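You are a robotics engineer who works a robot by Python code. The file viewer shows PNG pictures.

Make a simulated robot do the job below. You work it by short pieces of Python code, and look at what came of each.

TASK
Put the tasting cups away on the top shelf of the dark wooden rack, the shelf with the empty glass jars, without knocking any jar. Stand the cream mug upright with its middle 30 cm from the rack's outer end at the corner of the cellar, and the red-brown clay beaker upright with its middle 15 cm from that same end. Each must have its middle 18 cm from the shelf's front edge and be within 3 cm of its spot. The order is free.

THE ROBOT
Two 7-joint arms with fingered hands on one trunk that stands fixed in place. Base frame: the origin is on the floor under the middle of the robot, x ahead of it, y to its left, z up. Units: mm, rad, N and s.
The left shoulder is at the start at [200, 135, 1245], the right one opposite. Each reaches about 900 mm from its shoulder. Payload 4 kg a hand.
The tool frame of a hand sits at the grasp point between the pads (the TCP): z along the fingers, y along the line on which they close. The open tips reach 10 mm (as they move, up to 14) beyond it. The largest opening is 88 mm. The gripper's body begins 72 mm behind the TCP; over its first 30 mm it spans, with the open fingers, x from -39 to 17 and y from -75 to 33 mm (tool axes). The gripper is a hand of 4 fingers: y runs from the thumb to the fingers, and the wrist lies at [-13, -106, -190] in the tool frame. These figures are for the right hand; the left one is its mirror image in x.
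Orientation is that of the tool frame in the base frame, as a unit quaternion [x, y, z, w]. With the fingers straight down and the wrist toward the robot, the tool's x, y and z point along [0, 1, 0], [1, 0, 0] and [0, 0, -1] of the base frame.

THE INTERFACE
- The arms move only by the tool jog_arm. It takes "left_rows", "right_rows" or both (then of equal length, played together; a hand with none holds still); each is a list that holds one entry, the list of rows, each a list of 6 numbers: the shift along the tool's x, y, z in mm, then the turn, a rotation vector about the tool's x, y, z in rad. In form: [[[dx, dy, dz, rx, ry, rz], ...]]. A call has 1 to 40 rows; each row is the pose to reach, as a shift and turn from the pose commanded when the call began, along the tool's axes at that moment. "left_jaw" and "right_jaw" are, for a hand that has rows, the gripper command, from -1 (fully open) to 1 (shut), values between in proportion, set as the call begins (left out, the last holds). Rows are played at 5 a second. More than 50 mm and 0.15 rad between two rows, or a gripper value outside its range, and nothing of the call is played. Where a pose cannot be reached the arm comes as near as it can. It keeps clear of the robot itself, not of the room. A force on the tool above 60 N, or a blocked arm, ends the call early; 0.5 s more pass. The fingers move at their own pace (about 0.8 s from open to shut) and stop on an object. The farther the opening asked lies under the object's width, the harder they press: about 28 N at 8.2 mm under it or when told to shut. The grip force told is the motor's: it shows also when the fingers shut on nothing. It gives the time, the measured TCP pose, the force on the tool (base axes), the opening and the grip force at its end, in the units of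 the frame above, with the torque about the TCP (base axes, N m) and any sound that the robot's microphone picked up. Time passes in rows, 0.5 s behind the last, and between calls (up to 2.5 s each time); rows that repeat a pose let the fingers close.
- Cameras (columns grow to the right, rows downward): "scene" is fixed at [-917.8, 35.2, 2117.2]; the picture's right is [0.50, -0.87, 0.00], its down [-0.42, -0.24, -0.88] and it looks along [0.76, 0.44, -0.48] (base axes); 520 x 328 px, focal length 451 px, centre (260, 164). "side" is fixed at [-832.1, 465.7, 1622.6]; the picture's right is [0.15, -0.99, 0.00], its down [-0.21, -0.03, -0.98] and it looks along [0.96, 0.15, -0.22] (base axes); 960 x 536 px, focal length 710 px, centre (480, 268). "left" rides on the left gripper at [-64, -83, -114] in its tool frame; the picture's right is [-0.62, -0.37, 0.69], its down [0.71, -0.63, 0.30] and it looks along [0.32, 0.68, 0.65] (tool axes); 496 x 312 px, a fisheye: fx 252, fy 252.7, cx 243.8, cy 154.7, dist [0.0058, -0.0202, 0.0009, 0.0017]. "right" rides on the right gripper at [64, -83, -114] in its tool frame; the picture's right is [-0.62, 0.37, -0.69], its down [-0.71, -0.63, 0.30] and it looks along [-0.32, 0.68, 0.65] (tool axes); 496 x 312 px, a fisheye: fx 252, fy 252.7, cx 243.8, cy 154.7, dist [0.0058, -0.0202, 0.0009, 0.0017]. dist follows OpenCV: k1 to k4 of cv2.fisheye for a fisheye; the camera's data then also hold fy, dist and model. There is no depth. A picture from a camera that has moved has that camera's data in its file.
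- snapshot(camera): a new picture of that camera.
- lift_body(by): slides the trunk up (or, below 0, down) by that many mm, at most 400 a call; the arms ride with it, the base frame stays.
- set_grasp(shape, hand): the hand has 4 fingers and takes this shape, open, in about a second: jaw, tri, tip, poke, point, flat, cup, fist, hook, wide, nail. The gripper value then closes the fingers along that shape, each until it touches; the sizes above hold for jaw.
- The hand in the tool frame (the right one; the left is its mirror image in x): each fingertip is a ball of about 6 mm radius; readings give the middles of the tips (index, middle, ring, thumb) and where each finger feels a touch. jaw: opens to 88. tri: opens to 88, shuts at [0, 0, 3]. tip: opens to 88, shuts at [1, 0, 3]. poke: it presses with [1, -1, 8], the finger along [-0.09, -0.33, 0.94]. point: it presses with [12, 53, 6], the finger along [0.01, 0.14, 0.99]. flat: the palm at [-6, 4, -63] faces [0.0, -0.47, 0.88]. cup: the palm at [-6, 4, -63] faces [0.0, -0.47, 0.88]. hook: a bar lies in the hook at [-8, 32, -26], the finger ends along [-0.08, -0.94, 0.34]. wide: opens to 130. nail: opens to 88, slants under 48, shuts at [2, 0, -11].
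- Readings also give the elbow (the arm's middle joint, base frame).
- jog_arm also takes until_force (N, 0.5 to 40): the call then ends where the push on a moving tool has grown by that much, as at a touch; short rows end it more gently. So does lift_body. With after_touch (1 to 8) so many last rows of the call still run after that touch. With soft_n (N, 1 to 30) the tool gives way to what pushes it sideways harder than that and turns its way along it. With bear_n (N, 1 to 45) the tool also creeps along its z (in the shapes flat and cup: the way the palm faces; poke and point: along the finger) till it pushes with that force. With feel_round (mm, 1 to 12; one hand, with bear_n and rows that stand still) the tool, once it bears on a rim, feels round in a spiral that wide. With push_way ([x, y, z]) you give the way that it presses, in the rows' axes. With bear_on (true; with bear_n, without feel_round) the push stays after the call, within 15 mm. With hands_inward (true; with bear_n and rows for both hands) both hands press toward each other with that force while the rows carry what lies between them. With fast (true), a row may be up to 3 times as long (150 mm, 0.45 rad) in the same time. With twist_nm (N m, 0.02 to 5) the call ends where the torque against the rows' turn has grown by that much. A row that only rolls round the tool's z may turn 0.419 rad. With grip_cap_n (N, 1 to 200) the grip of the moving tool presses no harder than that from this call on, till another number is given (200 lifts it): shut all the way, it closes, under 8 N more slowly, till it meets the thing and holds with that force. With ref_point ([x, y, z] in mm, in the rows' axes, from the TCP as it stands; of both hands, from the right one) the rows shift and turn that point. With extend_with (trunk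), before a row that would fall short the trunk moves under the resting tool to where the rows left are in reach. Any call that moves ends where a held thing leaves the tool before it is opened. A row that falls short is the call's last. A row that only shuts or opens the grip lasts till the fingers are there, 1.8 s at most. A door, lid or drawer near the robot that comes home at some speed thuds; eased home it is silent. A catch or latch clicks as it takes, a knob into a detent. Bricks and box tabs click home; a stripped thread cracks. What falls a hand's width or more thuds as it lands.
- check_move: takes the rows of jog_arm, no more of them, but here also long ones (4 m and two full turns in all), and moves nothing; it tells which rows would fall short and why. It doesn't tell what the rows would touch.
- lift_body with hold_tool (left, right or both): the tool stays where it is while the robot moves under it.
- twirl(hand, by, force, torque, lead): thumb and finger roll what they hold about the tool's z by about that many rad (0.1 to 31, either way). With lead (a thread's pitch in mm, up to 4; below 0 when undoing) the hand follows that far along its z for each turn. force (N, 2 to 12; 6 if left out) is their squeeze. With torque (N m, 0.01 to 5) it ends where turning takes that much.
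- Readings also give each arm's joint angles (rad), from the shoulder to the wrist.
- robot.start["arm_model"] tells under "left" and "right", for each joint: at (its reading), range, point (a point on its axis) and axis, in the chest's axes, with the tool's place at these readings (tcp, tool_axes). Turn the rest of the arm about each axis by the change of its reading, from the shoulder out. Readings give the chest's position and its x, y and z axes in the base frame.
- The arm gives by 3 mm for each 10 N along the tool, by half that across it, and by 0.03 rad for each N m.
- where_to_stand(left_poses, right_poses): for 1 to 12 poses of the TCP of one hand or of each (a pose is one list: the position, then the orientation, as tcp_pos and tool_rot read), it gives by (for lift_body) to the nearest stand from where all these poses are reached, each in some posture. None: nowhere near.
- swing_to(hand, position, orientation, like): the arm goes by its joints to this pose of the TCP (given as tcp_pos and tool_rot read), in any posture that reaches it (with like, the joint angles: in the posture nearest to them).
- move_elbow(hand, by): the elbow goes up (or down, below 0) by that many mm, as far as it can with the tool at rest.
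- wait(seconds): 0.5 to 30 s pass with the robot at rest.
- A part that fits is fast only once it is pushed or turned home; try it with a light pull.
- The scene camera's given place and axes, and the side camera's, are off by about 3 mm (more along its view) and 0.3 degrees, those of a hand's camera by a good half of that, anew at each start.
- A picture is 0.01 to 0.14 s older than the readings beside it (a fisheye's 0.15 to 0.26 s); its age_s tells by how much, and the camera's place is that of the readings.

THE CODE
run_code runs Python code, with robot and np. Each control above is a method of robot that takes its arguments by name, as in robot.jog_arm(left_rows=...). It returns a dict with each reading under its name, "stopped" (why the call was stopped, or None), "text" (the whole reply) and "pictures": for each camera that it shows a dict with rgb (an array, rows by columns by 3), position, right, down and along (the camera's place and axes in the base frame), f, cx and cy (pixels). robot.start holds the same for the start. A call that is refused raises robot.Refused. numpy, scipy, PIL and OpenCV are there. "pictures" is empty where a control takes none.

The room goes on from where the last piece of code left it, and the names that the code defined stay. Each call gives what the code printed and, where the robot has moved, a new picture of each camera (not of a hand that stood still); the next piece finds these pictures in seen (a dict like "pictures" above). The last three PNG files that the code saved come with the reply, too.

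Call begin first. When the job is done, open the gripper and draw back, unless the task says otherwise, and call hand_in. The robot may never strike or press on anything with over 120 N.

Request:
begin()

```text
The code runs in /workdir/runs/start0.
t: 0.0
left_tcp_pos: [285.1, 362.4, 1595.9]
left_tool_rot: [0.707, 0.707, -0.001, 0.0]
left_wrist_force: [-0.1, 0.2, 0.6]
left_wrist_torque: [-0.01, 0.01, -0.01]
left_gripper_width: 87.4
left_finger_force: 0.1
left_shape: jaw
left_fingertips: [[-5.2, 49.1, 1.5], [9.4, 50.0, 2.4], [23.4, 50.6, -0.8], [0.1, -49.7, 0.8]]
left_joint angles: [-0.164, -0.555, -0.782, 1.262, -0.01, 1.751, -0.649]
left_elbow: [39.3, 187.6, 1564.5]
right_tcp_pos: [452.1, 84.6, 1617.1]
right_tool_rot: [0.707, 0.707, 0.0, -0.001]
right_wrist_force: [0.1, 0.1, 0.4]
right_wrist_torque: [-0.01, 0.01, -0.02]
right_gripper_width: 87.5
right_finger_force: 0.1
right_shape: jaw
right_fingertips: [[4.9, 49.1, 2.0], [-9.0, 50.9, 2.2], [-23.4, 49.5, 0.0], [-0.1, -50.4, 1.4]]
right_joint angles: [-0.618, -0.103, 0.274, 1.11, -0.464, 1.681, 0.737]
right_elbow: [193.3, -127.1, 1606.3]
trunk travel left (down, up): [-700.0, 70.0]
chest position: [200.6, -0.4, 1245.6]
chest axes: [[1.0, -0.0004, -0.0007], [0.0004, 1.0, -0.0003], [0.0007, 0.0003, 1.0]]
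at 0 s; pictures: scene, right, left, side
```

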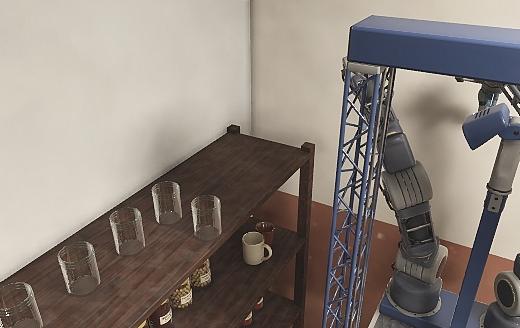

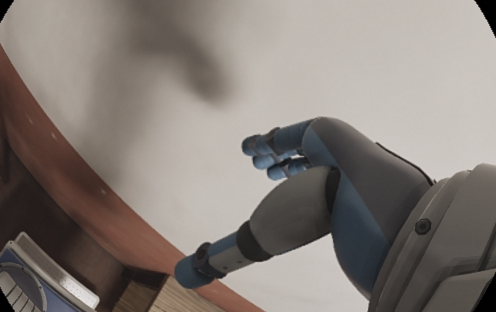

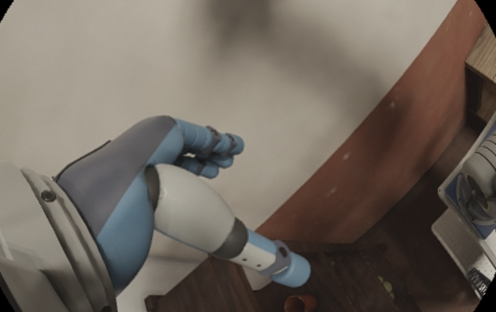

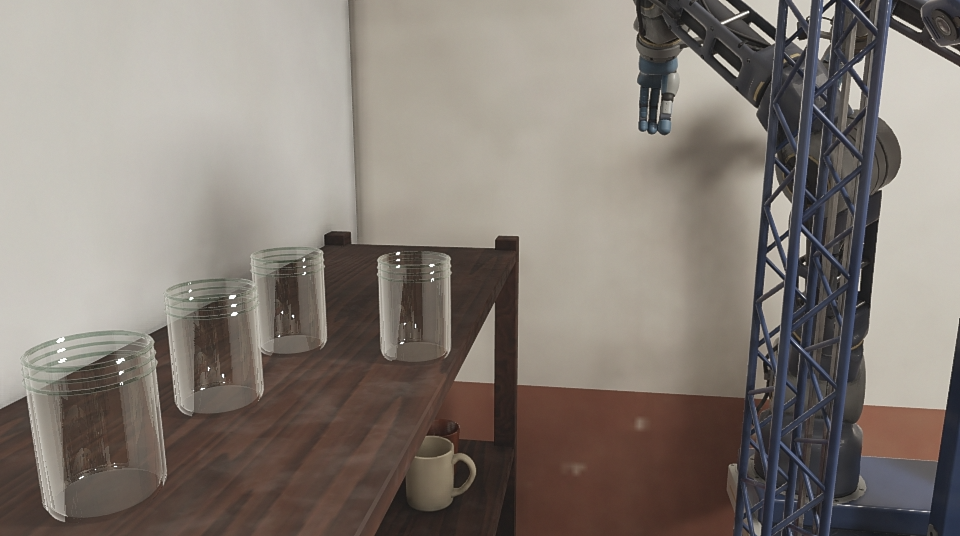

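```python
from PIL import Image
import cv2, json
st=robot.start
print(st.keys())
print(json.dumps(st['arm_model'],default=lambda x:np.asarray(x).tolist()))
for k,p in st['pictures'].items():
    print(k,{a:(b if a!='rgb' else b.shape) for a,b in p.items()})
def crop(p,box,s,name):
    im=Image.fromarray(p['rgb']).crop(box)
    im=im.resize((im.width*s,im.height*s),Image.BICUBIC); im.save(name)
P0=st['pictures']
crop(P0['scene'],(0,0,520,328),3,'a.png')
crop(P0['scene'],(200,110,340,328),6,'b.png')
crop(P0['side'],(300,210,560,536),4,'c.png')
```

```text
dict_keys(['stopped', 'text', 't', 'left_tcp_pos', 'left_tool_rot', 'left_wrist_force', 'left_wrist_torque', 'left_gripper_width', 'left_finger_force', 'left_shape', 'left_fingertips', 'left_joint angles', 'left_elbow', 'right_tcp_pos', 'right_tool_rot', 'right_wrist_force', 'right_wrist_torque', 'right_gripper_width', 'right_finger_force', 'right_shape', 'right_fingertips', 'right_joint angles', 'right_elbow', 'trunk travel left (down, up)', 'chest position', 'chest axes', 'pictures', 'arm_model'])
{"left": {"at": [-0.16406, -0.55484, -0.78173, 1.26257, -0.01047, 1.74987, -0.64891], "range": [[-2.16421, 2.16421], [-1.46608, 2.05949], [-2.56563, 2.56563], [0.03491, 2.56563], [-2.86234, 2.86234], [-2.00713, 2.00713], [-3.00197, 3.00197]], "point": [[-0.8, 134.7, -149.5], [-0.9, 134.6, 0.5], [-57.2, 143.9, 92.3], [-162.2, 187.6, 320.5], [-135.4, 244.8, 409.2], [-22.7, 373.9, 542.7], [19.5, 373.9, 486.9]], "axis": [[-0.0007, -0.0003, 1.0], [0.1633, 0.9866, 0.0004], [0.5204, -0.0858, -0.8496], [-0.4745, 0.7981, -0.3712], [-0.5186, -0.5943, -0.6147], [-0.482, 0.797, -0.3639], [-0.6025, 0.0001, 0.7981]], "slides": [false, false, false, false, false, false, false], "tcp": [83.3, 361.3, 353.0], "tool_axes": [[0.0004, 1.0, 0.0002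], [1.0, -0.0004, 0.0009], [0.0009, 0.0002, -1.0]]}, "right": {"at": [-0.61732, -0.10297, 0.27437, 1.11003, -0.46443, 1.68128, 0.7374], "range": [[-2.16421, 2.16421], [-1.46608, 2.05949], [-2.56563, 2.56563], [0.03491, 2.56563], [-2.86234, 2.86234], [-2.00713, 2.00713], [-3.00197, 3.00197]], "point": [[-0.8, -135.3, -149.6], [-0.9, -135.4, 0.4], [-10.0, -141.8, 107.9], [-8.3, -128.2, 362.5], [32.0, -74.6, 448.2], [145.3, 70.5, 563.7], [187.4, 70.5, 507.8]], "axis": [[0.0007, 0.0003, -1.0], [-0.5788, 0.8154, -0.0002], [-0.0845, -0.0598, 0.9946], [-0.7769, 0.629, -0.0282], [0.5213, 0.6678, 0.5314], [-0.5365, 0.7407, -0.4044], [0.6021, 0.0003, -0.7984]], "slides": [false, false, false, false, false, false, false], "tcp": [251.3, 83.2, 373.9], "tool_axes": [[0.0003, 1.0, 0.0006], [1.0, -0.0003, 0.0004], [0.0004, 0.0006, -1.0]]}}
scene {'position': array([-917.8,   35.2, 2117.2]), 'right': array([ 0.4963, -0.8682,  0.    ]), 'down': array([-0.4165, -0.2381, -0.8774]), 'along': array([ 0.7617,  0.4354, -0.4798]), 'f': 450.6, 'cx': 260.0, 'cy': 164.0, 'age_s': 0.033, 'rgb': (328, 520, 3)}
right {'position': array([ 368.5,  149.2, 1732.8]), 'right': array([ 0.3686, -0.6202,  0.6924]), 'down': array([-0.6319, -0.7136, -0.3028]), 'along': array([ 0.6818, -0.3259, -0.6549]), 'f': 252.0, 'cx': 243.8, 'cy': 154.7, 'fy': 252.7, 'dist': array([ 0.0058, -0.0202,  0.0009,  0.0017]), 'model': 'fisheye', 'age_s': 0.22, 'rgb': (312, 496, 3)}
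left {'position': array([ 201. ,  298.2, 1711.8]), 'right': array([-0.37  , -0.619 , -0.6928]), 'down': array([-0.6293,  0.7156, -0.3032]), 'along': array([ 0.6834,  0.3238, -0.6543]), 'f': 252.0, 'cx': 243.8, 'cy': 154.7, 'fy': 252.7, 'dist': array([ 0.0058, -0.0202,  0.0009,  0.0017]), 'model': 'fisheye', 'age_s': 0.202, 'rgb': (312, 496, 3)}
side {'position': array([-832.1,  465.7, 1622.6]), 'right': array([ 0.1531, -0.9882,  0.    ]), 'down': array([-0.2129, -0.033 , -0.9765]), 'along': array([ 0.965 ,  0.1495, -0.2154]), 'f': 710.2, 'cx': 480.0, 'cy': 268.0, 'age_s': 0.049, 'rgb': (536, 960, 3)}
at 0 s; pictures: a.png, b.png, c.png
```

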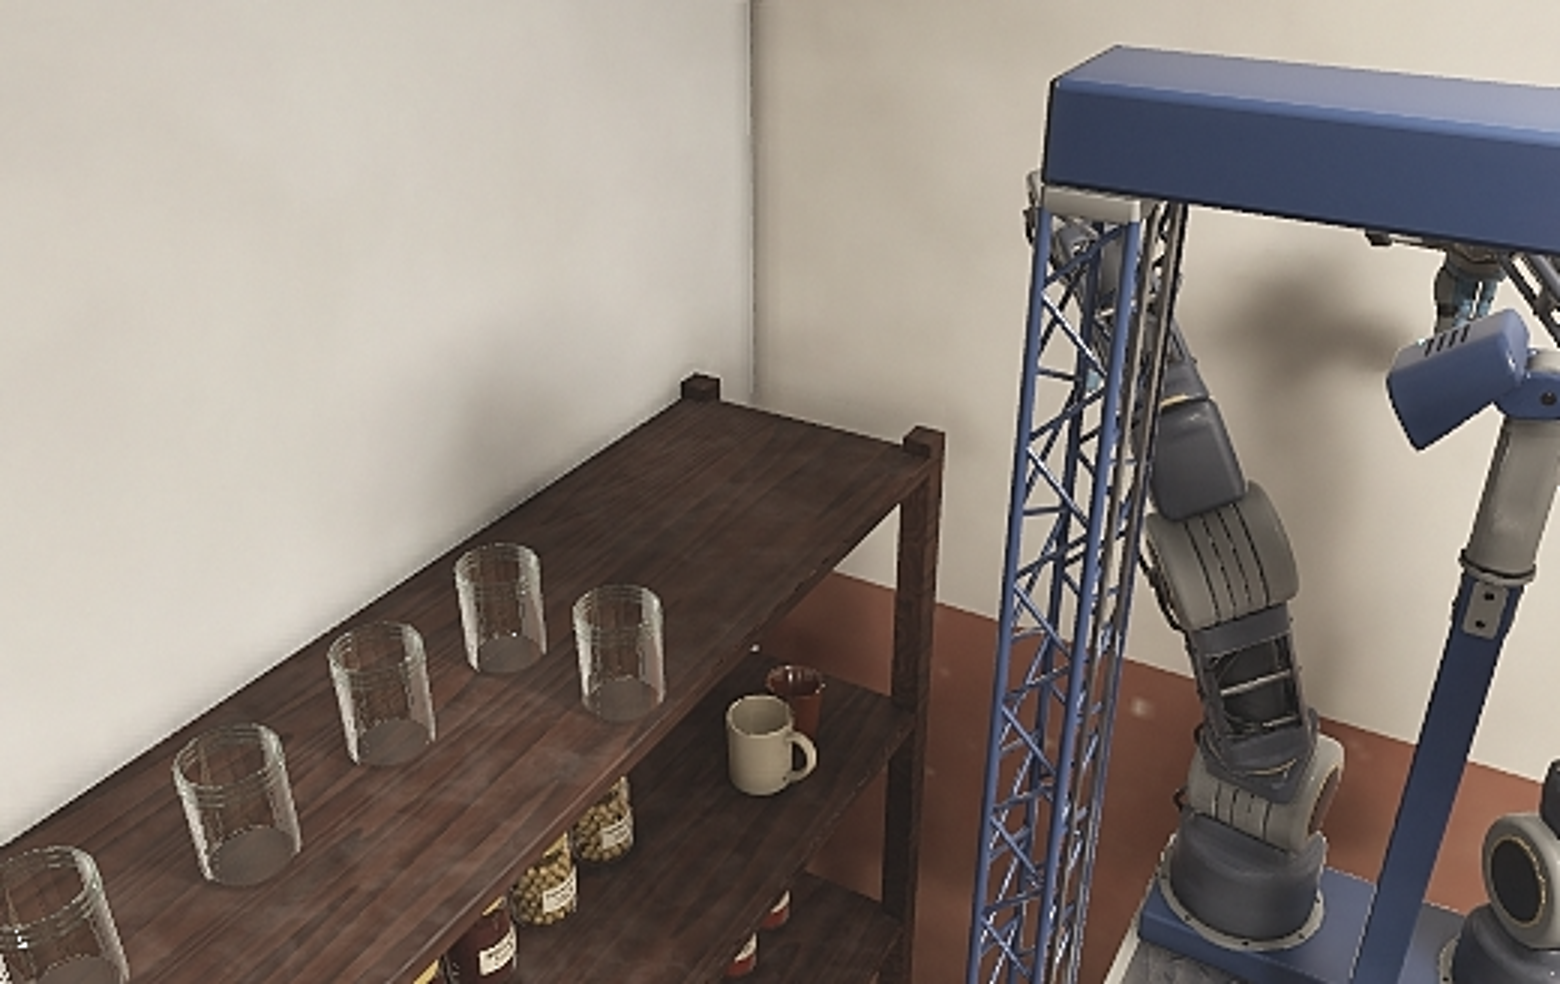

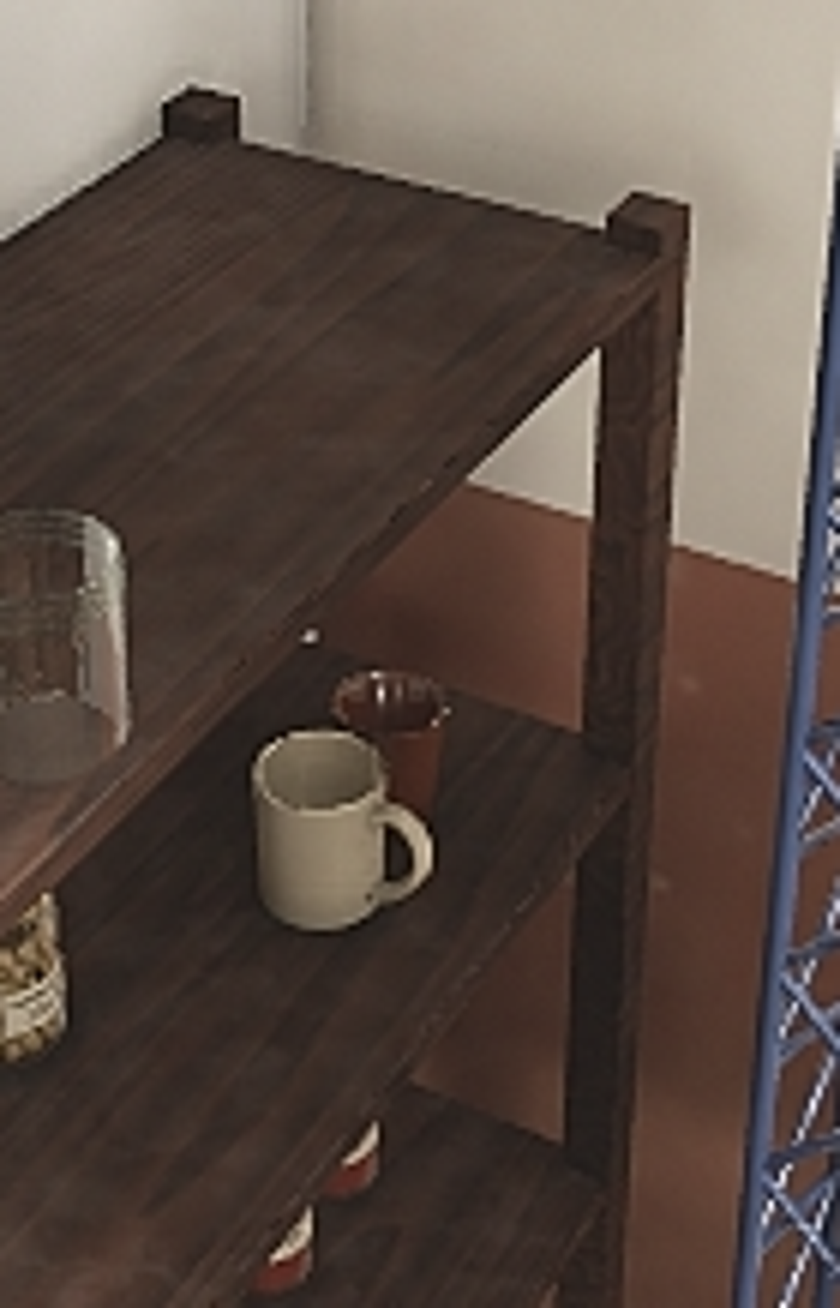

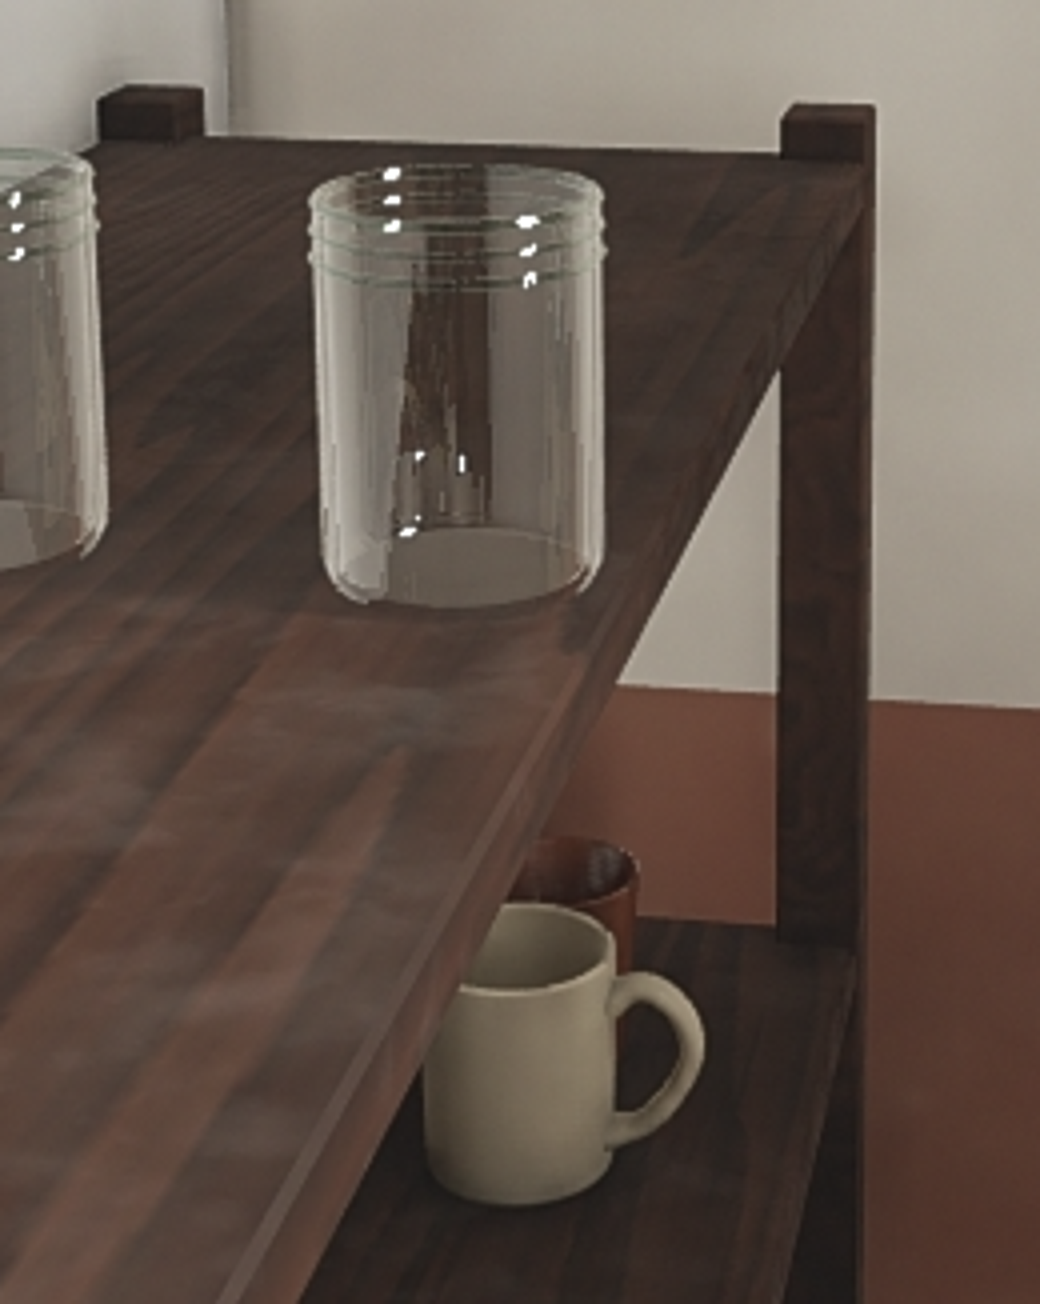

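```python
from scipy.spatial.transform import Rotation as Rot
def ray(p,u,v):
    if p.get('model')=='fisheye':
        K=np.array([[p['f'],0,p['cx']],[0,p['fy'],p['cy']],[0,0,1]])
        xd=(u-p['cx'])/p['f']; yd=(v-p['cy'])/p['fy']; rd=np.hypot(xd,yd)
        k=p['dist']; th=rd
        for i in range(20):
            th=rd/(1+k[0]*th**2+k[1]*th**4+k[2]*th**6+k[3]*th**8)
        s=np.sin(th)/max(rd,1e-9)
        d=xd*s*p['right']+yd*s*p['down']+np.cos(th)*p['along']
    else:
        d=(u-p['cx'])/p['f']*p['right']+(v-p['cy'])/p['f']*p['down']+p['along']
    return np.array(p['position'],float),d/np.linalg.norm(d)
def proj(p,X):
    X=np.atleast_2d(np.array(X,float))-p['position']
    x=X@p['right'];y=X@p['down'];z=X@p['along']
    if p.get('model')=='fisheye':
        r=np.hypot(x,y); th=np.arctan2(r,z); k=p['dist']
        rd=th*(1+k[0]*th**2+k[1]*th**4+k[2]*th**6+k[3]*th**8)
        return np.c_[p['cx']+p['f']*rd*x/np.maximum(r,1e-9),p['cy']+p['fy']*rd*y/np.maximum(r,1e-9)]
    return np.c_[p['cx']+p['f']*x/z,p['cy']+p['f']*y/z]
def tri(*rs):
    A=np.zeros((3,3));b=np.zeros(3)
    for o,d in rs:
        M=np.eye(3)-np.outer(d,d);A+=M;b+=M@o
    X=np.linalg.solve(A,b)
    return X.round(1),[round(float(np.linalg.norm(np.cross(X-o,d))),1) for o,d in rs]
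def onz(r,z):
    o,d=r; return (o+d*(z-o[2])/d[2]).round(1)
B=lambda x,y: ray(P0['scene'],200+x/6,110+y/6)
A=lambda x,y: ray(P0['scene'],x/3,y/3)
C=lambda x,y: ray(P0['side'],300+x/4,210+y/4)
S=lambda x,y: ray(P0['side'],x,y)
print('front post top far-right',tri(B(690,205),C(875,105)))
print('front post top far-left',tri(B(632,192),C(795,103)))
print('front post top near-left',tri(B(607,211),C(780,120)))
print('front post top near-right',tri(B(667,226),C(865,122)))
print('front post base near-left',tri(B(607,243),C(780,158)))
print('back post top far-right',tri(B(240,98),C(203,88)))
print('back post top near-left',tri(B(163,104),C(97,99)))
print('back post base far-right',tri(B(240,137),C(203,134)))
print('mug rim',tri(B(319,770),C(518,947)))
print('mug base',tri(B(321,895),C(519,1165)))
print('beaker rim',tri(B(390,702),C(562,872)))
print('2nd shelf post base near-left',tri(B(582,758),C(777,940)))
print('jar1 base',tri(A(622,692),C(465,567)))
print('jar1 rim',tri(A(618,610),C(457,195)))
print('jar2 base',tri(A(508,650),S(293,344)))
print('jar3 base',tri(A(392,738),S(220,400)))
print('jar4 base',tri(A(252,853),S(108,492)))
```

```text
front post top far-right (array([ 457. ,  592.1, 1396.5]), [1.3, 1.3])
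front post top far-left (array([ 454.5,  629.2, 1397.1]), [1.0, 1.0])
front post top near-left (array([ 428.1,  633.1, 1394.1]), [0.4, 0.4])
front post top near-right (array([ 428.5,  594. , 1393.9]), [0.8, 0.8])
front post base near-left (array([ 423.4,  631.1, 1376.3]), [2.0, 2.0])
back post top far-right (array([ 459.7,  915.2, 1395.4]), [1.9, 1.9])
back post top near-left (array([ 429.9,  956.7, 1393.7]), [2.4, 2.4])
back post base far-right (array([ 449.2,  910.9, 1373.8]), [3.9, 3.9])
mug rim (array([ 213.4,  710.9, 1086.8]), [0.4, 0.4])
mug base (array([216.7, 712.5, 986. ]), [0.9, 0.9])
beaker rim (array([ 305.8,  712.5, 1077.3]), [0.1, 0.1])
2nd shelf post base near-left (array([418.1, 629.2, 993.1]), [3.5, 3.5])
jar1 base (array([-139. ,  642.4, 1376.5]), [1.8, 1.8])
jar1 rim (array([-148.1,  636.9, 1475.6]), [2.6, 2.6])
jar2 base (array([-136. ,  778.4, 1375.1]), [0.9, 0.9])
jar3 base (array([-284.3,  783.4, 1372.1]), [0.7, 0.7])
jar4 base (array([-440.9,  778.9, 1371.7]), [1.1, 1.1])
at 0 s; pictures: none, as the robot has not moved
```

```python
def tri2(r1,r2):
    (o1,d1),(o2,d2)=r1,r2
    t=np.linalg.solve(np.c_[d1[:2],-d2[:2]],(o2-o1)[:2]); return (o1+t[0]*d1).round(0),(o2+t[1]*d2).round(0)
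print('corner',tri2(A(753,300),S(355,150)))
print('dado',tri(B(590,521),C(776,693)))
print('truss',tri2(A(1060,600),S(800,330)))
AM=st['arm_model']['left']
q0=np.array(AM['at']);PT=np.array(AM['point']);AX=np.array(AM['axis']);AX/=np.linalg.norm(AX,axis=1)[:,None]
RG=np.array(AM['range']);T0=np.array(AM['tcp']);R0=Rot.from_matrix(np.array(AM['tool_axes']).T).as_matrix()
def fk(q,chest):
    R=np.eye(3);t=np.zeros(3);pts=[]
    for i in range(7):
        pts.append(R@PT[i]+t)
        Ri=Rot.from_rotvec(AX[i]*(q[i]-q0[i])).as_matrix()
        t=t+R@(PT[i]-Ri@PT[i]);R=R@Ri
    return R@T0+t+chest,R@R0,np.array(pts)+chest
from scipy.optimize import least_squares
def ik(p,R,chest,qi,w=1.0):
    def f(q):
        a,b,_=fk(q,chest)
        return np.r_[a-p,300*Rot.from_matrix(b@R.T).as_rotvec(),w*(q-qi)]
    s=least_squares(f,np.clip(qi,RG[:,0]+.06,RG[:,1]-.06),bounds=(RG[:,0]+.05,RG[:,1]-.05))
    return s.x,np.linalg.norm(s.fun[:6])
print(fk(q0,np.array(st['chest position'])))
print([np.linalg.norm(PT[i]-PT[j]).round() for i,j in[(1,3),(3,5)]])
def toolR(yaw,tilt,roll=0):
    # yaw: heading of fingers from +Y toward +X (deg); tilt: fingers downward (deg)
    a,b=np.radians([yaw,tilt])
    z=np.array([np.sin(a)*np.cos(b),np.cos(a)*np.cos(b),-np.sin(b)])
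    y=np.array([-np.cos(a),np.sin(a),0]);x=np.cross(y,z)
    return np.c_[x,y,z]@Rot.from_rotvec([0,0,np.radians(roll)]).as_matrix()
np.set_printoptions(precision=2,suppress=True,linewidth=160)
for yaw,tilt in [(0,0),(20,20),(20,45),(30,60),(45,90),(90,90)]:
  for p,cz in [([214,711,1060],800),([214,520,1090],800),([214,520,1480],1150),([157,774,1445],1150)]:
    R=toolR(yaw,tilt);q,e=ik(np.array(p),R,np.array([200,0,cz]),q0)
    pts=fk(q,np.array([200,0,cz]))[2]
    print(yaw,tilt,p,q,round(e,1),'elb',pts[3].round(),'wr',pts[5].round())
crop(P0['left'],(0,0,496,312),3,'a.png')
```

```text
corner (array([ 614.,  954., 1446.]), array([ 614.,  954., 1544.]))
dado (array([ 503.8,  656.5, 1102.2]), [18.8, 18.8])
truss (array([-130.,  259., 1596.]), array([-130.,  259., 1415.]))
(array([ 283.9,  360.9, 1598.6]), array([[ 3.99909798e-04,  9.99999515e-01,  9.00039545e-04],
       [ 9.99999900e-01, -4.00089798e-04,  1.99819899e-04],
       [ 2.00179899e-04,  8.99959546e-04, -9.99999575e-01]]), array([[ 199.8,  134.3, 1096.1],
       [ 199.7,  134.2, 1246.1],
       [ 143.4,  143.5, 1337.9],
       [  38.4,  187.2, 1566.1],
       [  65.2,  244.4, 1654.8],
       [ 177.9,  373.5, 1788.3],
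       [ 220.1,  373.5, 1732.5]]))
[np.float64(362.0), np.float64(322.0)]
0 0 [214, 711, 1060] [ 0.25  0.44 -1.32  1.83  1.48 -0.6   0.63] 0.0 elb [ 347.  210. 1123.] wr [ 320.  521. 1047.]
0 0 [214, 520, 1090] [ 0.53 -0.36 -0.35  2.26  1.38 -1.4   0.35] 0.0 elb [ 110.   97. 1150.] wr [ 320.  330. 1077.]
0 0 [214, 520, 1480] [ 0.55 -0.38 -0.33  2.15  1.41 -1.39  0.21] 0.0 elb [ 106.   92. 1498.] wr [ 320.  330. 1467.]
0 0 [157, 774, 1445] [-0.83 -0.64 -1.75  1.57  0.91 -1.33  0.11] 0.0 elb [  77.  322. 1435.] wr [ 263.  584. 1432.]
20 20 [214, 711, 1060] [ 0.19  0.54 -1.73  1.78  1.05  0.2   0.82] 0.0 elb [ 368.  204. 1113.] wr [ 251.  503. 1113.]
20 20 [214, 520, 1090] [-0.05 -0.77 -0.59  2.15 -1.68  1.49  2.81] 0.0 elb [ -29.  166. 1080.] wr [ 251.  312. 1143.]
20 20 [214, 520, 1480] [ 0.14 -0.66 -0.52  2.02 -1.56  1.34  2.71] 0.0 elb [   2.  125. 1454.] wr [ 251.  312. 1533.]
20 20 [157, 774, 1445] [-0.71 -0.99 -1.18  1.47 -2.13  1.32  2.44] 0.0 elb [  -2.  351. 1361.] wr [ 194.  566. 1498.]
20 45 [214, 711, 1060] [ 0.4   0.56 -1.62  1.43  0.44  0.75  1.18] 0.0 elb [ 358.  242. 1108.] wr [ 264.  540. 1185.]
20 45 [214, 520, 1090] [ 0.57 -0.41 -0.42  1.84 -1.04  1.22  2.2 ] 0.0 elb [  95.   85. 1144.] wr [ 264.  349. 1215.]
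20 45 [214, 520, 1480] [ 0.57 -0.38 -0.42  1.69 -0.99  1.29  2.1 ] 0.0 elb [ 104.   92. 1497.] wr [ 264.  349. 1605.]
20 45 [157, 774, 1445] [-0.94 -0.6  -1.83  1.02 -1.36  1.25  1.93] 0.0 elb [ 104.  326. 1443.] wr [ 207.  603. 1570.]
30 60 [214, 711, 1060] [ 0.65  0.47 -1.32  1.2   0.3   1.    1.  ] 0.0 elb [ 315.  267. 1117.] wr [ 253.  566. 1218.]
30 60 [214, 520, 1090] [ 0.56 -0.34 -0.51  1.67 -0.83  1.29  1.75] 0.0 elb [ 114.  102. 1151.] wr [ 253.  375. 1248.]
30 60 [214, 520, 1480] [ 0.52 -0.3  -0.54  1.51 -0.8   1.38  1.66] 0.0 elb [ 123.  113. 1504.] wr [ 253.  375. 1638.]
30 60 [157, 774, 1445] [-1.19 -0.7  -1.91  0.62 -1.3   1.47  1.41] 0.0 elb [ 142.  371. 1419.] wr [ 196.  629. 1603.]
45 90 [214, 711, 1060] [ 1.09  0.65 -0.98  0.6   0.21  1.54  0.61] 0.0 elb [ 280.  357. 1074.] wr [ 280.  627. 1250.]
45 90 [214, 520, 1090] [ 0.27 -0.12 -0.9   1.38 -0.68  1.55  1.09] 0.0 elb [ 172.  157. 1161.] wr [ 280.  436. 1280.]
45 90 [214, 520, 1480] [ 0.2  -0.03 -1.07  1.18 -0.59  1.62  0.95] 0.0 elb [ 200.  168. 1511.] wr [ 280.  436. 1670.]
45 90 [157, 774, 1445] [-1.5  -0.79 -2.16  0.22 -1.36  1.69  0.73] 43.7 elb [ 211.  406. 1390.] wr [ 222.  647. 1603.]
90 90 [214, 711, 1060] [-1.02 -0.65 -1.75  0.85 -0.98  1.43  0.37] 0.0 elb [ 113.  345. 1083.] wr [ 201.  605. 1250.]
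90 90 [214, 520, 1090] [ 0.37 -0.29 -0.83  1.47 -0.42  1.25  0.33] 0.0 elb [ 116.  131. 1153.] wr [ 201.  414. 1280.]
90 90 [214, 520, 1480] [ 0.31 -0.22 -0.93  1.28 -0.36  1.36  0.25] 0.0 elb [ 134.  145. 1507.] wr [ 201.  414. 1670.]
90 90 [157, 774, 1445] [-1.34 -0.79 -1.95  0.22 -1.04  1.55  0.03] 31.5 elb [ 172.  401. 1394.] wr [ 147.  638. 1611.]
at 0 s; pictures: a.png
```

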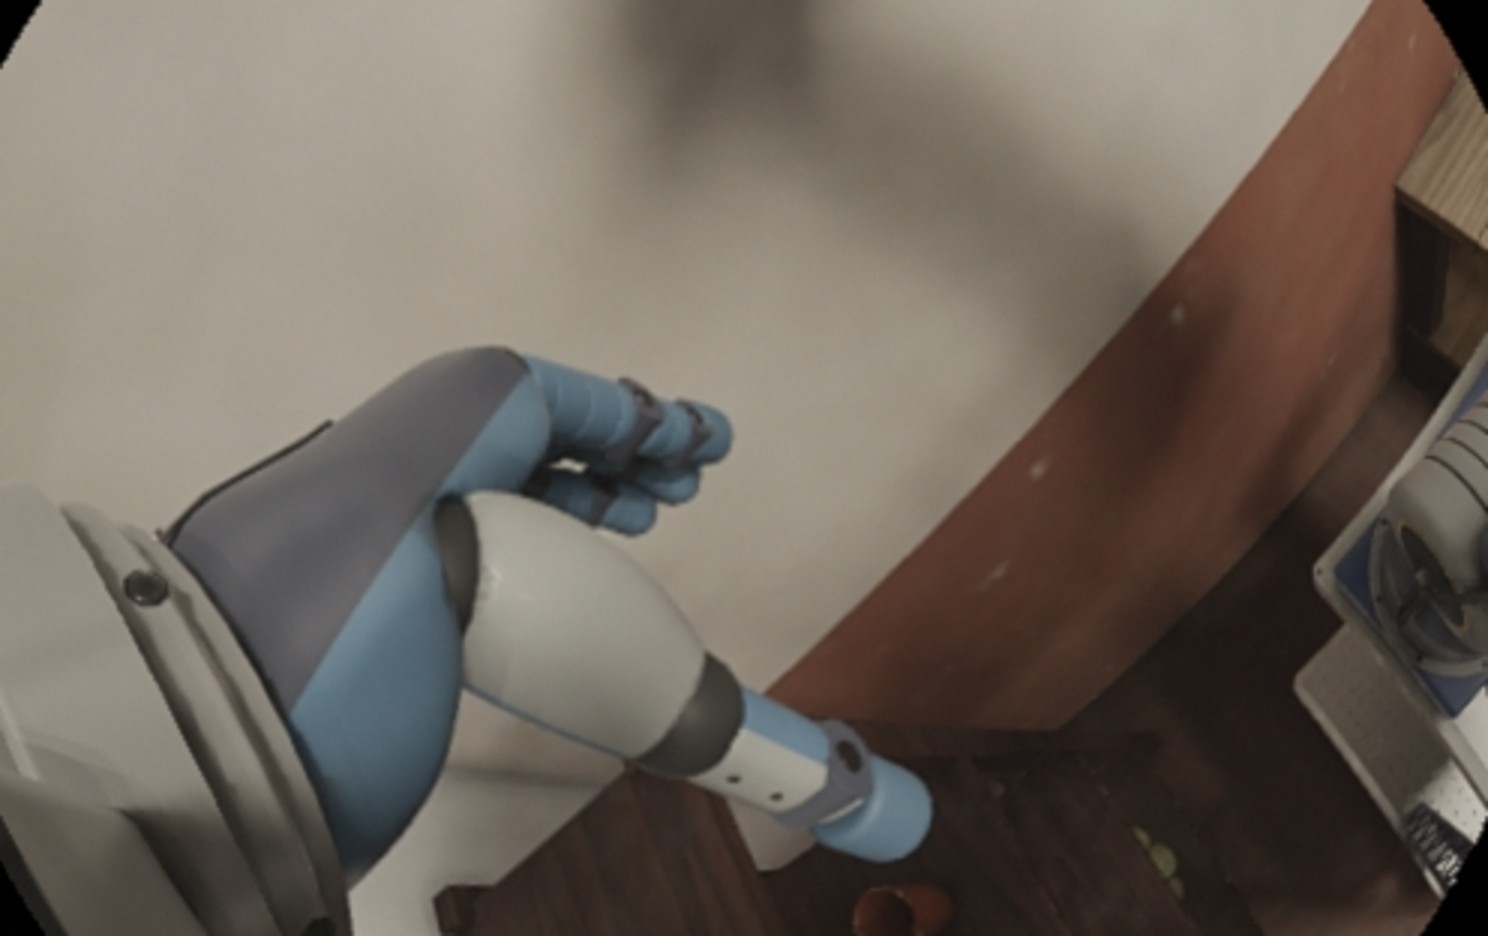

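```python
from scipy.spatial.transform import Slerp
last=st
def cur(): return np.array(last['left_tcp_pos'],float),Rot.from_quat(last['left_tool_rot']).as_matrix()
def mkrows(wps,step=25,astep=0.08,hold=0):
    p0,Rc=cur();rows=[];pa,Ra=p0,Rc
    for pb,Rb in wps:
        pb=np.array(pa if pb is None else pb,float);Rb=Ra if Rb is None else Rb
        rv=Rot.from_matrix(Ra.T@Rb).as_rotvec()
        n=int(max(1,np.ceil(np.linalg.norm(pb-pa)/step),np.ceil(np.linalg.norm(rv)/astep)))
        for i in range(1,n+1):
            s=i/n;p=pa+(pb-pa)*s;R=Ra@Rot.from_rotvec(rv*s).as_matrix()
            rows.append([float(v) for v in np.r_[Rc.T@(p-p0),Rot.from_matrix(Rc.T@R).as_rotvec()]])
        pa,Ra=pb,Rb
    return rows+[rows[-1]]*hold
def show(r):
    global last
    last=r
    print('t',r['t'],'stopped',r['stopped'])
    print(' pos',r['left_tcp_pos'],'rot',r['left_tool_rot'],'F',r['left_wrist_force'],'T',r['left_wrist_torque'],'w',r['left_gripper_width'],'grip',r['left_finger_force'])
    print(' q',r['left_joint angles'],'elbow',r['left_elbow'],'chest',r['chest position'])
    ex={k:v for k,v in r.items() if k not in st and k!='pictures'}
    if ex: print(' extra',ex)
    return r
def go(wps,step=25,astep=0.08,hold=0,**kw):
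    return show(robot.jog_arm(left_rows=[mkrows(wps,step,astep,hold)],**kw))
def chk(wps,step=40,astep=0.12):
    print(robot.check_move(left_rows=[mkrows(wps,step,astep)])['text'])
w=[([260,440,1600],toolR(75,70))]
chk(w)
r=go(w); print(r['text'])
```

```text
every row is in reach
left fingertips at the last pose, as now bent (base frame): [[252.0, 488.0, 1602.0], [239.0, 486.0, 1596.0], [226.0, 482.0, 1594.0], [273.0, 391.0, 1601.0]]
t 5.5 stopped None
 pos [261.0, 440.4, 1602.0] rot [-0.13, 0.976, 0.022, 0.172] F [0.0, 0.4, 0.1] T [0.0, 0.01, 0.0] w 87.4 grip 0.0
 q [0.585, -0.415, -0.431, 1.431, -0.412, 1.393, 0.833] elbow [96.1, 83.5, 1587.3] chest [200.7, -0.5, 1245.5]
 extra {"left joints allow a turn about the tool's z of": [0.0, -1.047]}
t: 5.5
left_tcp_pos: [261.0, 440.4, 1602.0]
left_tool_rot: [-0.13, 0.976, 0.022, 0.172]
left_wrist_force: [0.0, 0.4, 0.1]
left_wrist_torque: [0.0, 0.01, 0.0]
left_gripper_width: 87.4
left_finger_force: 0.0
left_shape: jaw
left_fingertips: [[-5.2, 49.1, 1.5], [9.4, 50.0, 2.4], [23.4, 50.6, -0.8], [0.1, -49.7, 0.8]]
left_joint angles: [0.585, -0.415, -0.431, 1.431, -0.412, 1.393, 0.833]
left_elbow: [96.1, 83.5, 1587.3]
right_tcp_pos: [452.5, 84.4, 1617.5]
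right_tool_rot: [0.707, 0.707, 0.0, -0.001]
right_wrist_force: [-1.1, 0.3, -0.6]
right_wrist_torque: [0.02, 0.01, -0.02]
right_gripper_width: 87.5
right_finger_force: 0.1
right_shape: jaw
right_fingertips: [[4.9, 49.1, 2.0], [-9.0, 50.9, 2.2], [-23.4, 49.5, 0.0], [-0.1, -50.4, 1.4]]
right_joint angles: [-0.616, -0.101, 0.274, 1.107, -0.464, 1.682, 0.737]
right_elbow: [193.4, -127.9, 1607.0]
left joints allow a turn about the tool's z of: [0.0, -1.047]
trunk travel left (down, up): [-700.0, 70.0]
chest position: [200.7, -0.5, 1245.5]
chest axes: [[1.0, 0.0, -0.0008], [0.0, 1.0, -0.0002], [0.0008, 0.0002, 1.0]]
at 5 s; pictures: scene, left, side
```

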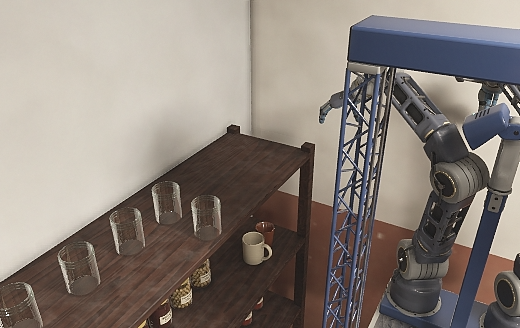

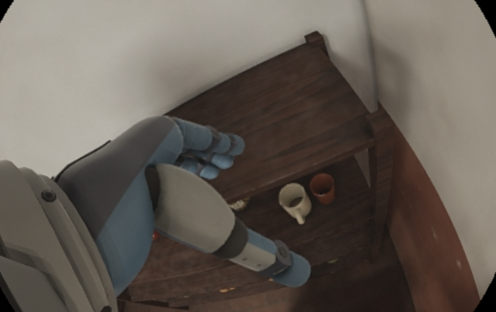

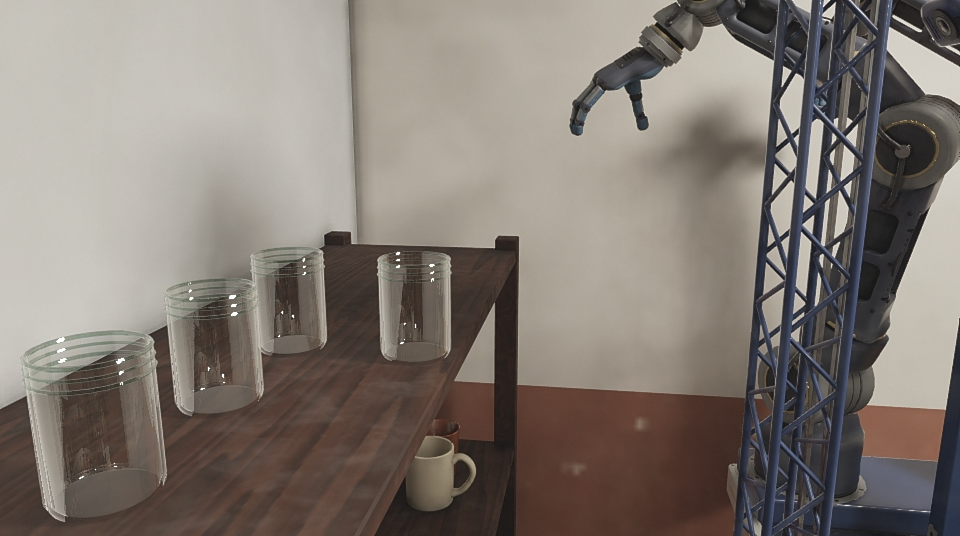

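```python
L1=seen['left'];S1=dict(seen)
def circ(c,r,n=48):
    a=np.linspace(0,2*np.pi,n);return np.c_[c[0]+r*np.cos(a),c[1]+r*np.sin(a),np.full(n,c[2])]
def seg(a,b,n=30): return np.linspace(a,b,n)
def ov(p,curves,box=None,s=3,name='a.png',gamma=1.0):
    im=p['rgb']
    if gamma!=1: im=(255*(im/255.)**gamma).astype(np.uint8)
    if box is None: box=(0,0,im.shape[1],im.shape[0])
    im=np.array(Image.fromarray(im).crop(box).resize(((box[2]-box[0])*s,(box[3]-box[1])*s),Image.BICUBIC))
    for c in curves:
        uv=(proj(p,c)-np.array(box[:2]))*s
        for u in uv: cv2.circle(im,(int(round(u[0])),int(round(u[1]))),1,(0,255,0),-1)
    Image.fromarray(im).save(name)
rack=[seg([457,594,1374],[-300,594,1374],60),seg([457,594,1374],[457,955,1374]),seg([457,955,1374],[-300,955,1374]),seg([457,594,990],[-300,594,990],60),seg([457,594,990],[457,955,990]),seg([457,594,1395],[457,594,0],60)]
cups=[circ([214,711,1087],38,24),circ([306,712,1077],33,24)]
ov(L1,rack+cups,(200,10,440,270),5,'a.png',0.6)
ov(L1,[],(200,10,440,270),5,'b.png',0.6)
print(L1['position'],L1['along'])
```

```text
[ 301.3  364.9 1732.6] [-0.26  0.64 -0.73]
at 5 s; pictures: a.png, b.png
```

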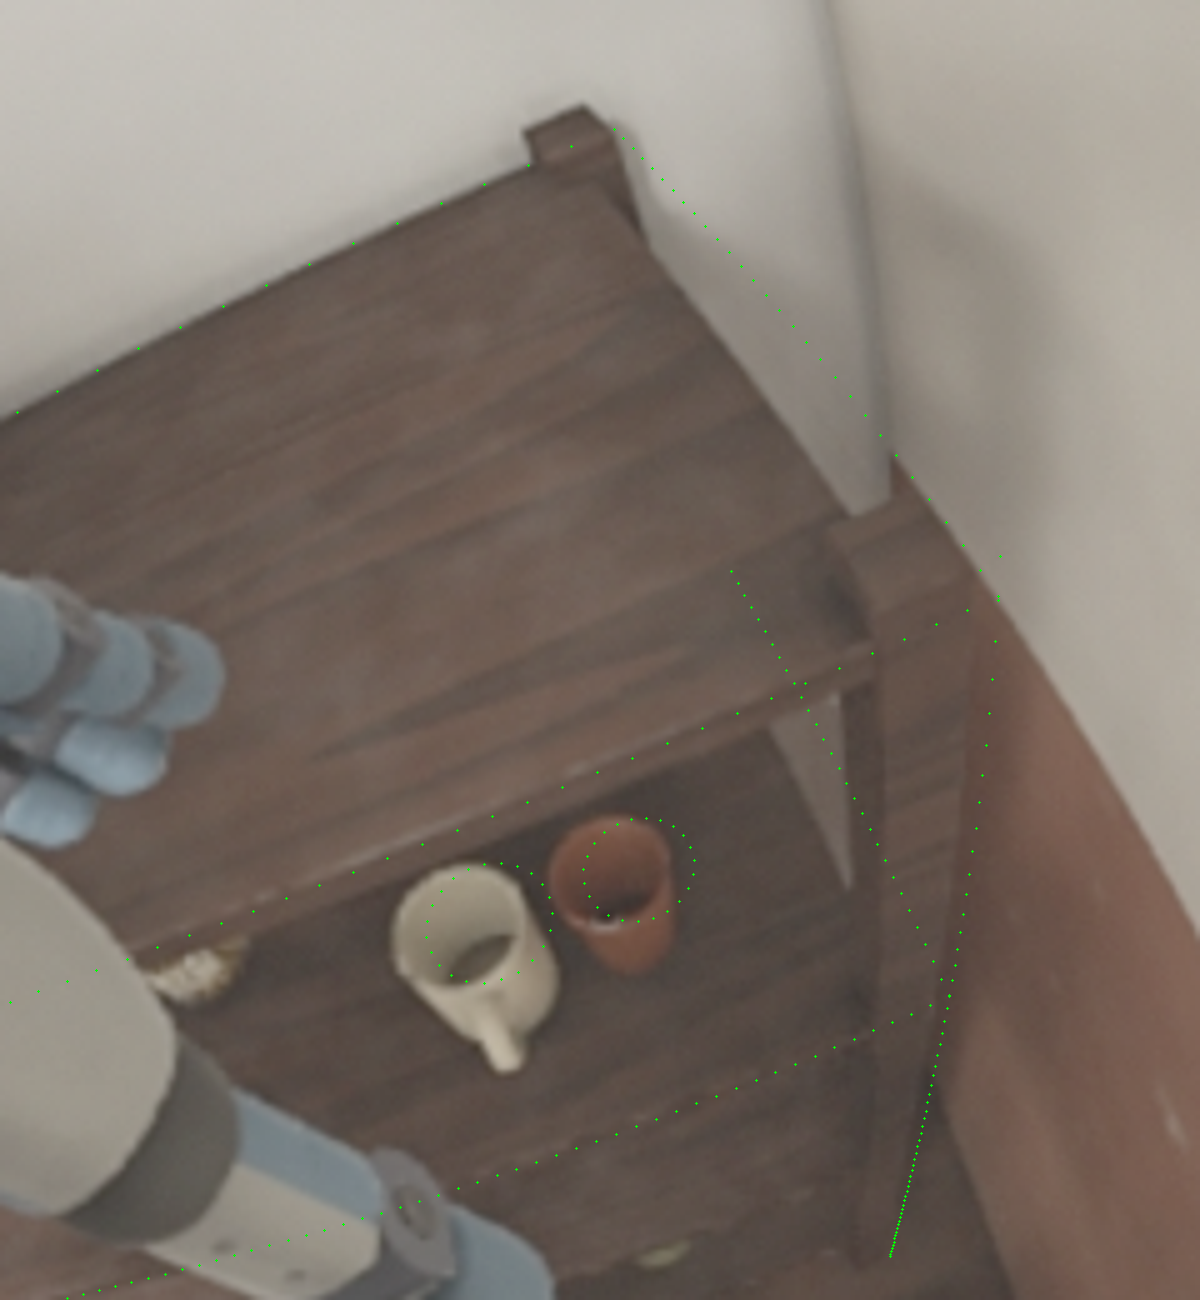

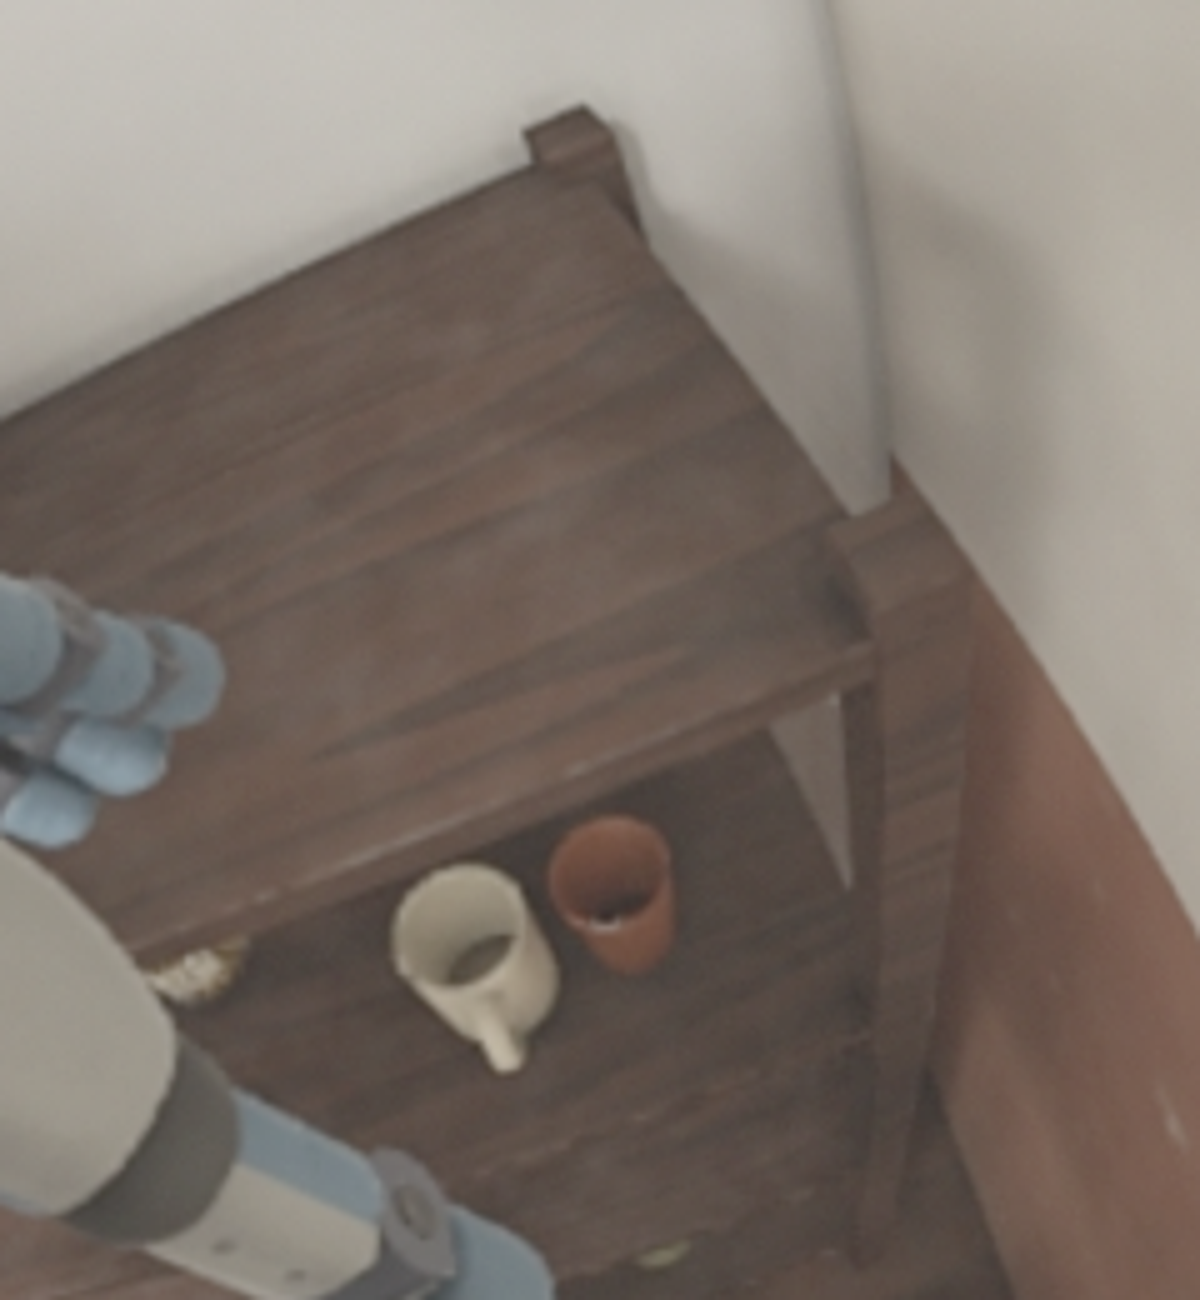

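```python
views={'L1':L1}
def snap(cam='left'):
    r=robot.snapshot(camera=cam); return r['pictures'][cam]
r=show(robot.lift_body(by=-150)); robot.wait(seconds=0.5); views['L2']=snap()
r=show(robot.lift_body(by=-150)); robot.wait(seconds=0.5); views['L3']=snap()
r=show(robot.lift_body(by=-130)); robot.wait(seconds=0.5); views['L4']=snap()
for k,n in zip(['L2','L3','L4'],'abc'): ov(views[k],[],None,3,n+'.png',0.7); print(views[k]['position'])
```

```text
t 7.8 stopped None
 pos [261.2, 439.4, 1453.4] rot [-0.129, 0.976, 0.022, 0.172] F [-0.3, -0.3, -0.5] T [-0.02, 0.01, -0.02] w 87.4 grip 0.1
 q [0.567, -0.419, -0.436, 1.431, -0.421, 1.396, 0.84] elbow [92.2, 85.3, 1435.5] chest [200.5, -0.2, 1094.6]
t 10.7 stopped None
 pos [260.6, 439.7, 1302.7] rot [-0.129, 0.976, 0.022, 0.172] F [-0.2, -0.2, 0.2] T [-0.03, -0.04, -0.01] w 87.4 grip 0.1
 q [0.564, -0.424, -0.435, 1.438, -0.426, 1.395, 0.846] elbow [90.3, 86.2, 1288.6] chest [200.2, 0.1, 946.2]
t 13.4 stopped None
 pos [260.7, 439.9, 1173.0] rot [-0.129, 0.976, 0.022, 0.172] F [0.4, 0.2, -0.8] T [0.0, 0.01, 0.0] w 87.4 grip 0.1
 q [0.562, -0.421, -0.436, 1.433, -0.426, 1.396, 0.845] elbow [91.1, 84.0, 1159.0] chest [200.4, 1.2, 813.0]
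[ 301.7  365.3 1581. ]
[ 301.6  364.2 1431.5]
[ 302.4  364.3 1303.8]
at 14 s; pictures: scene, right, left, side, a.png, b.png, c.png
```

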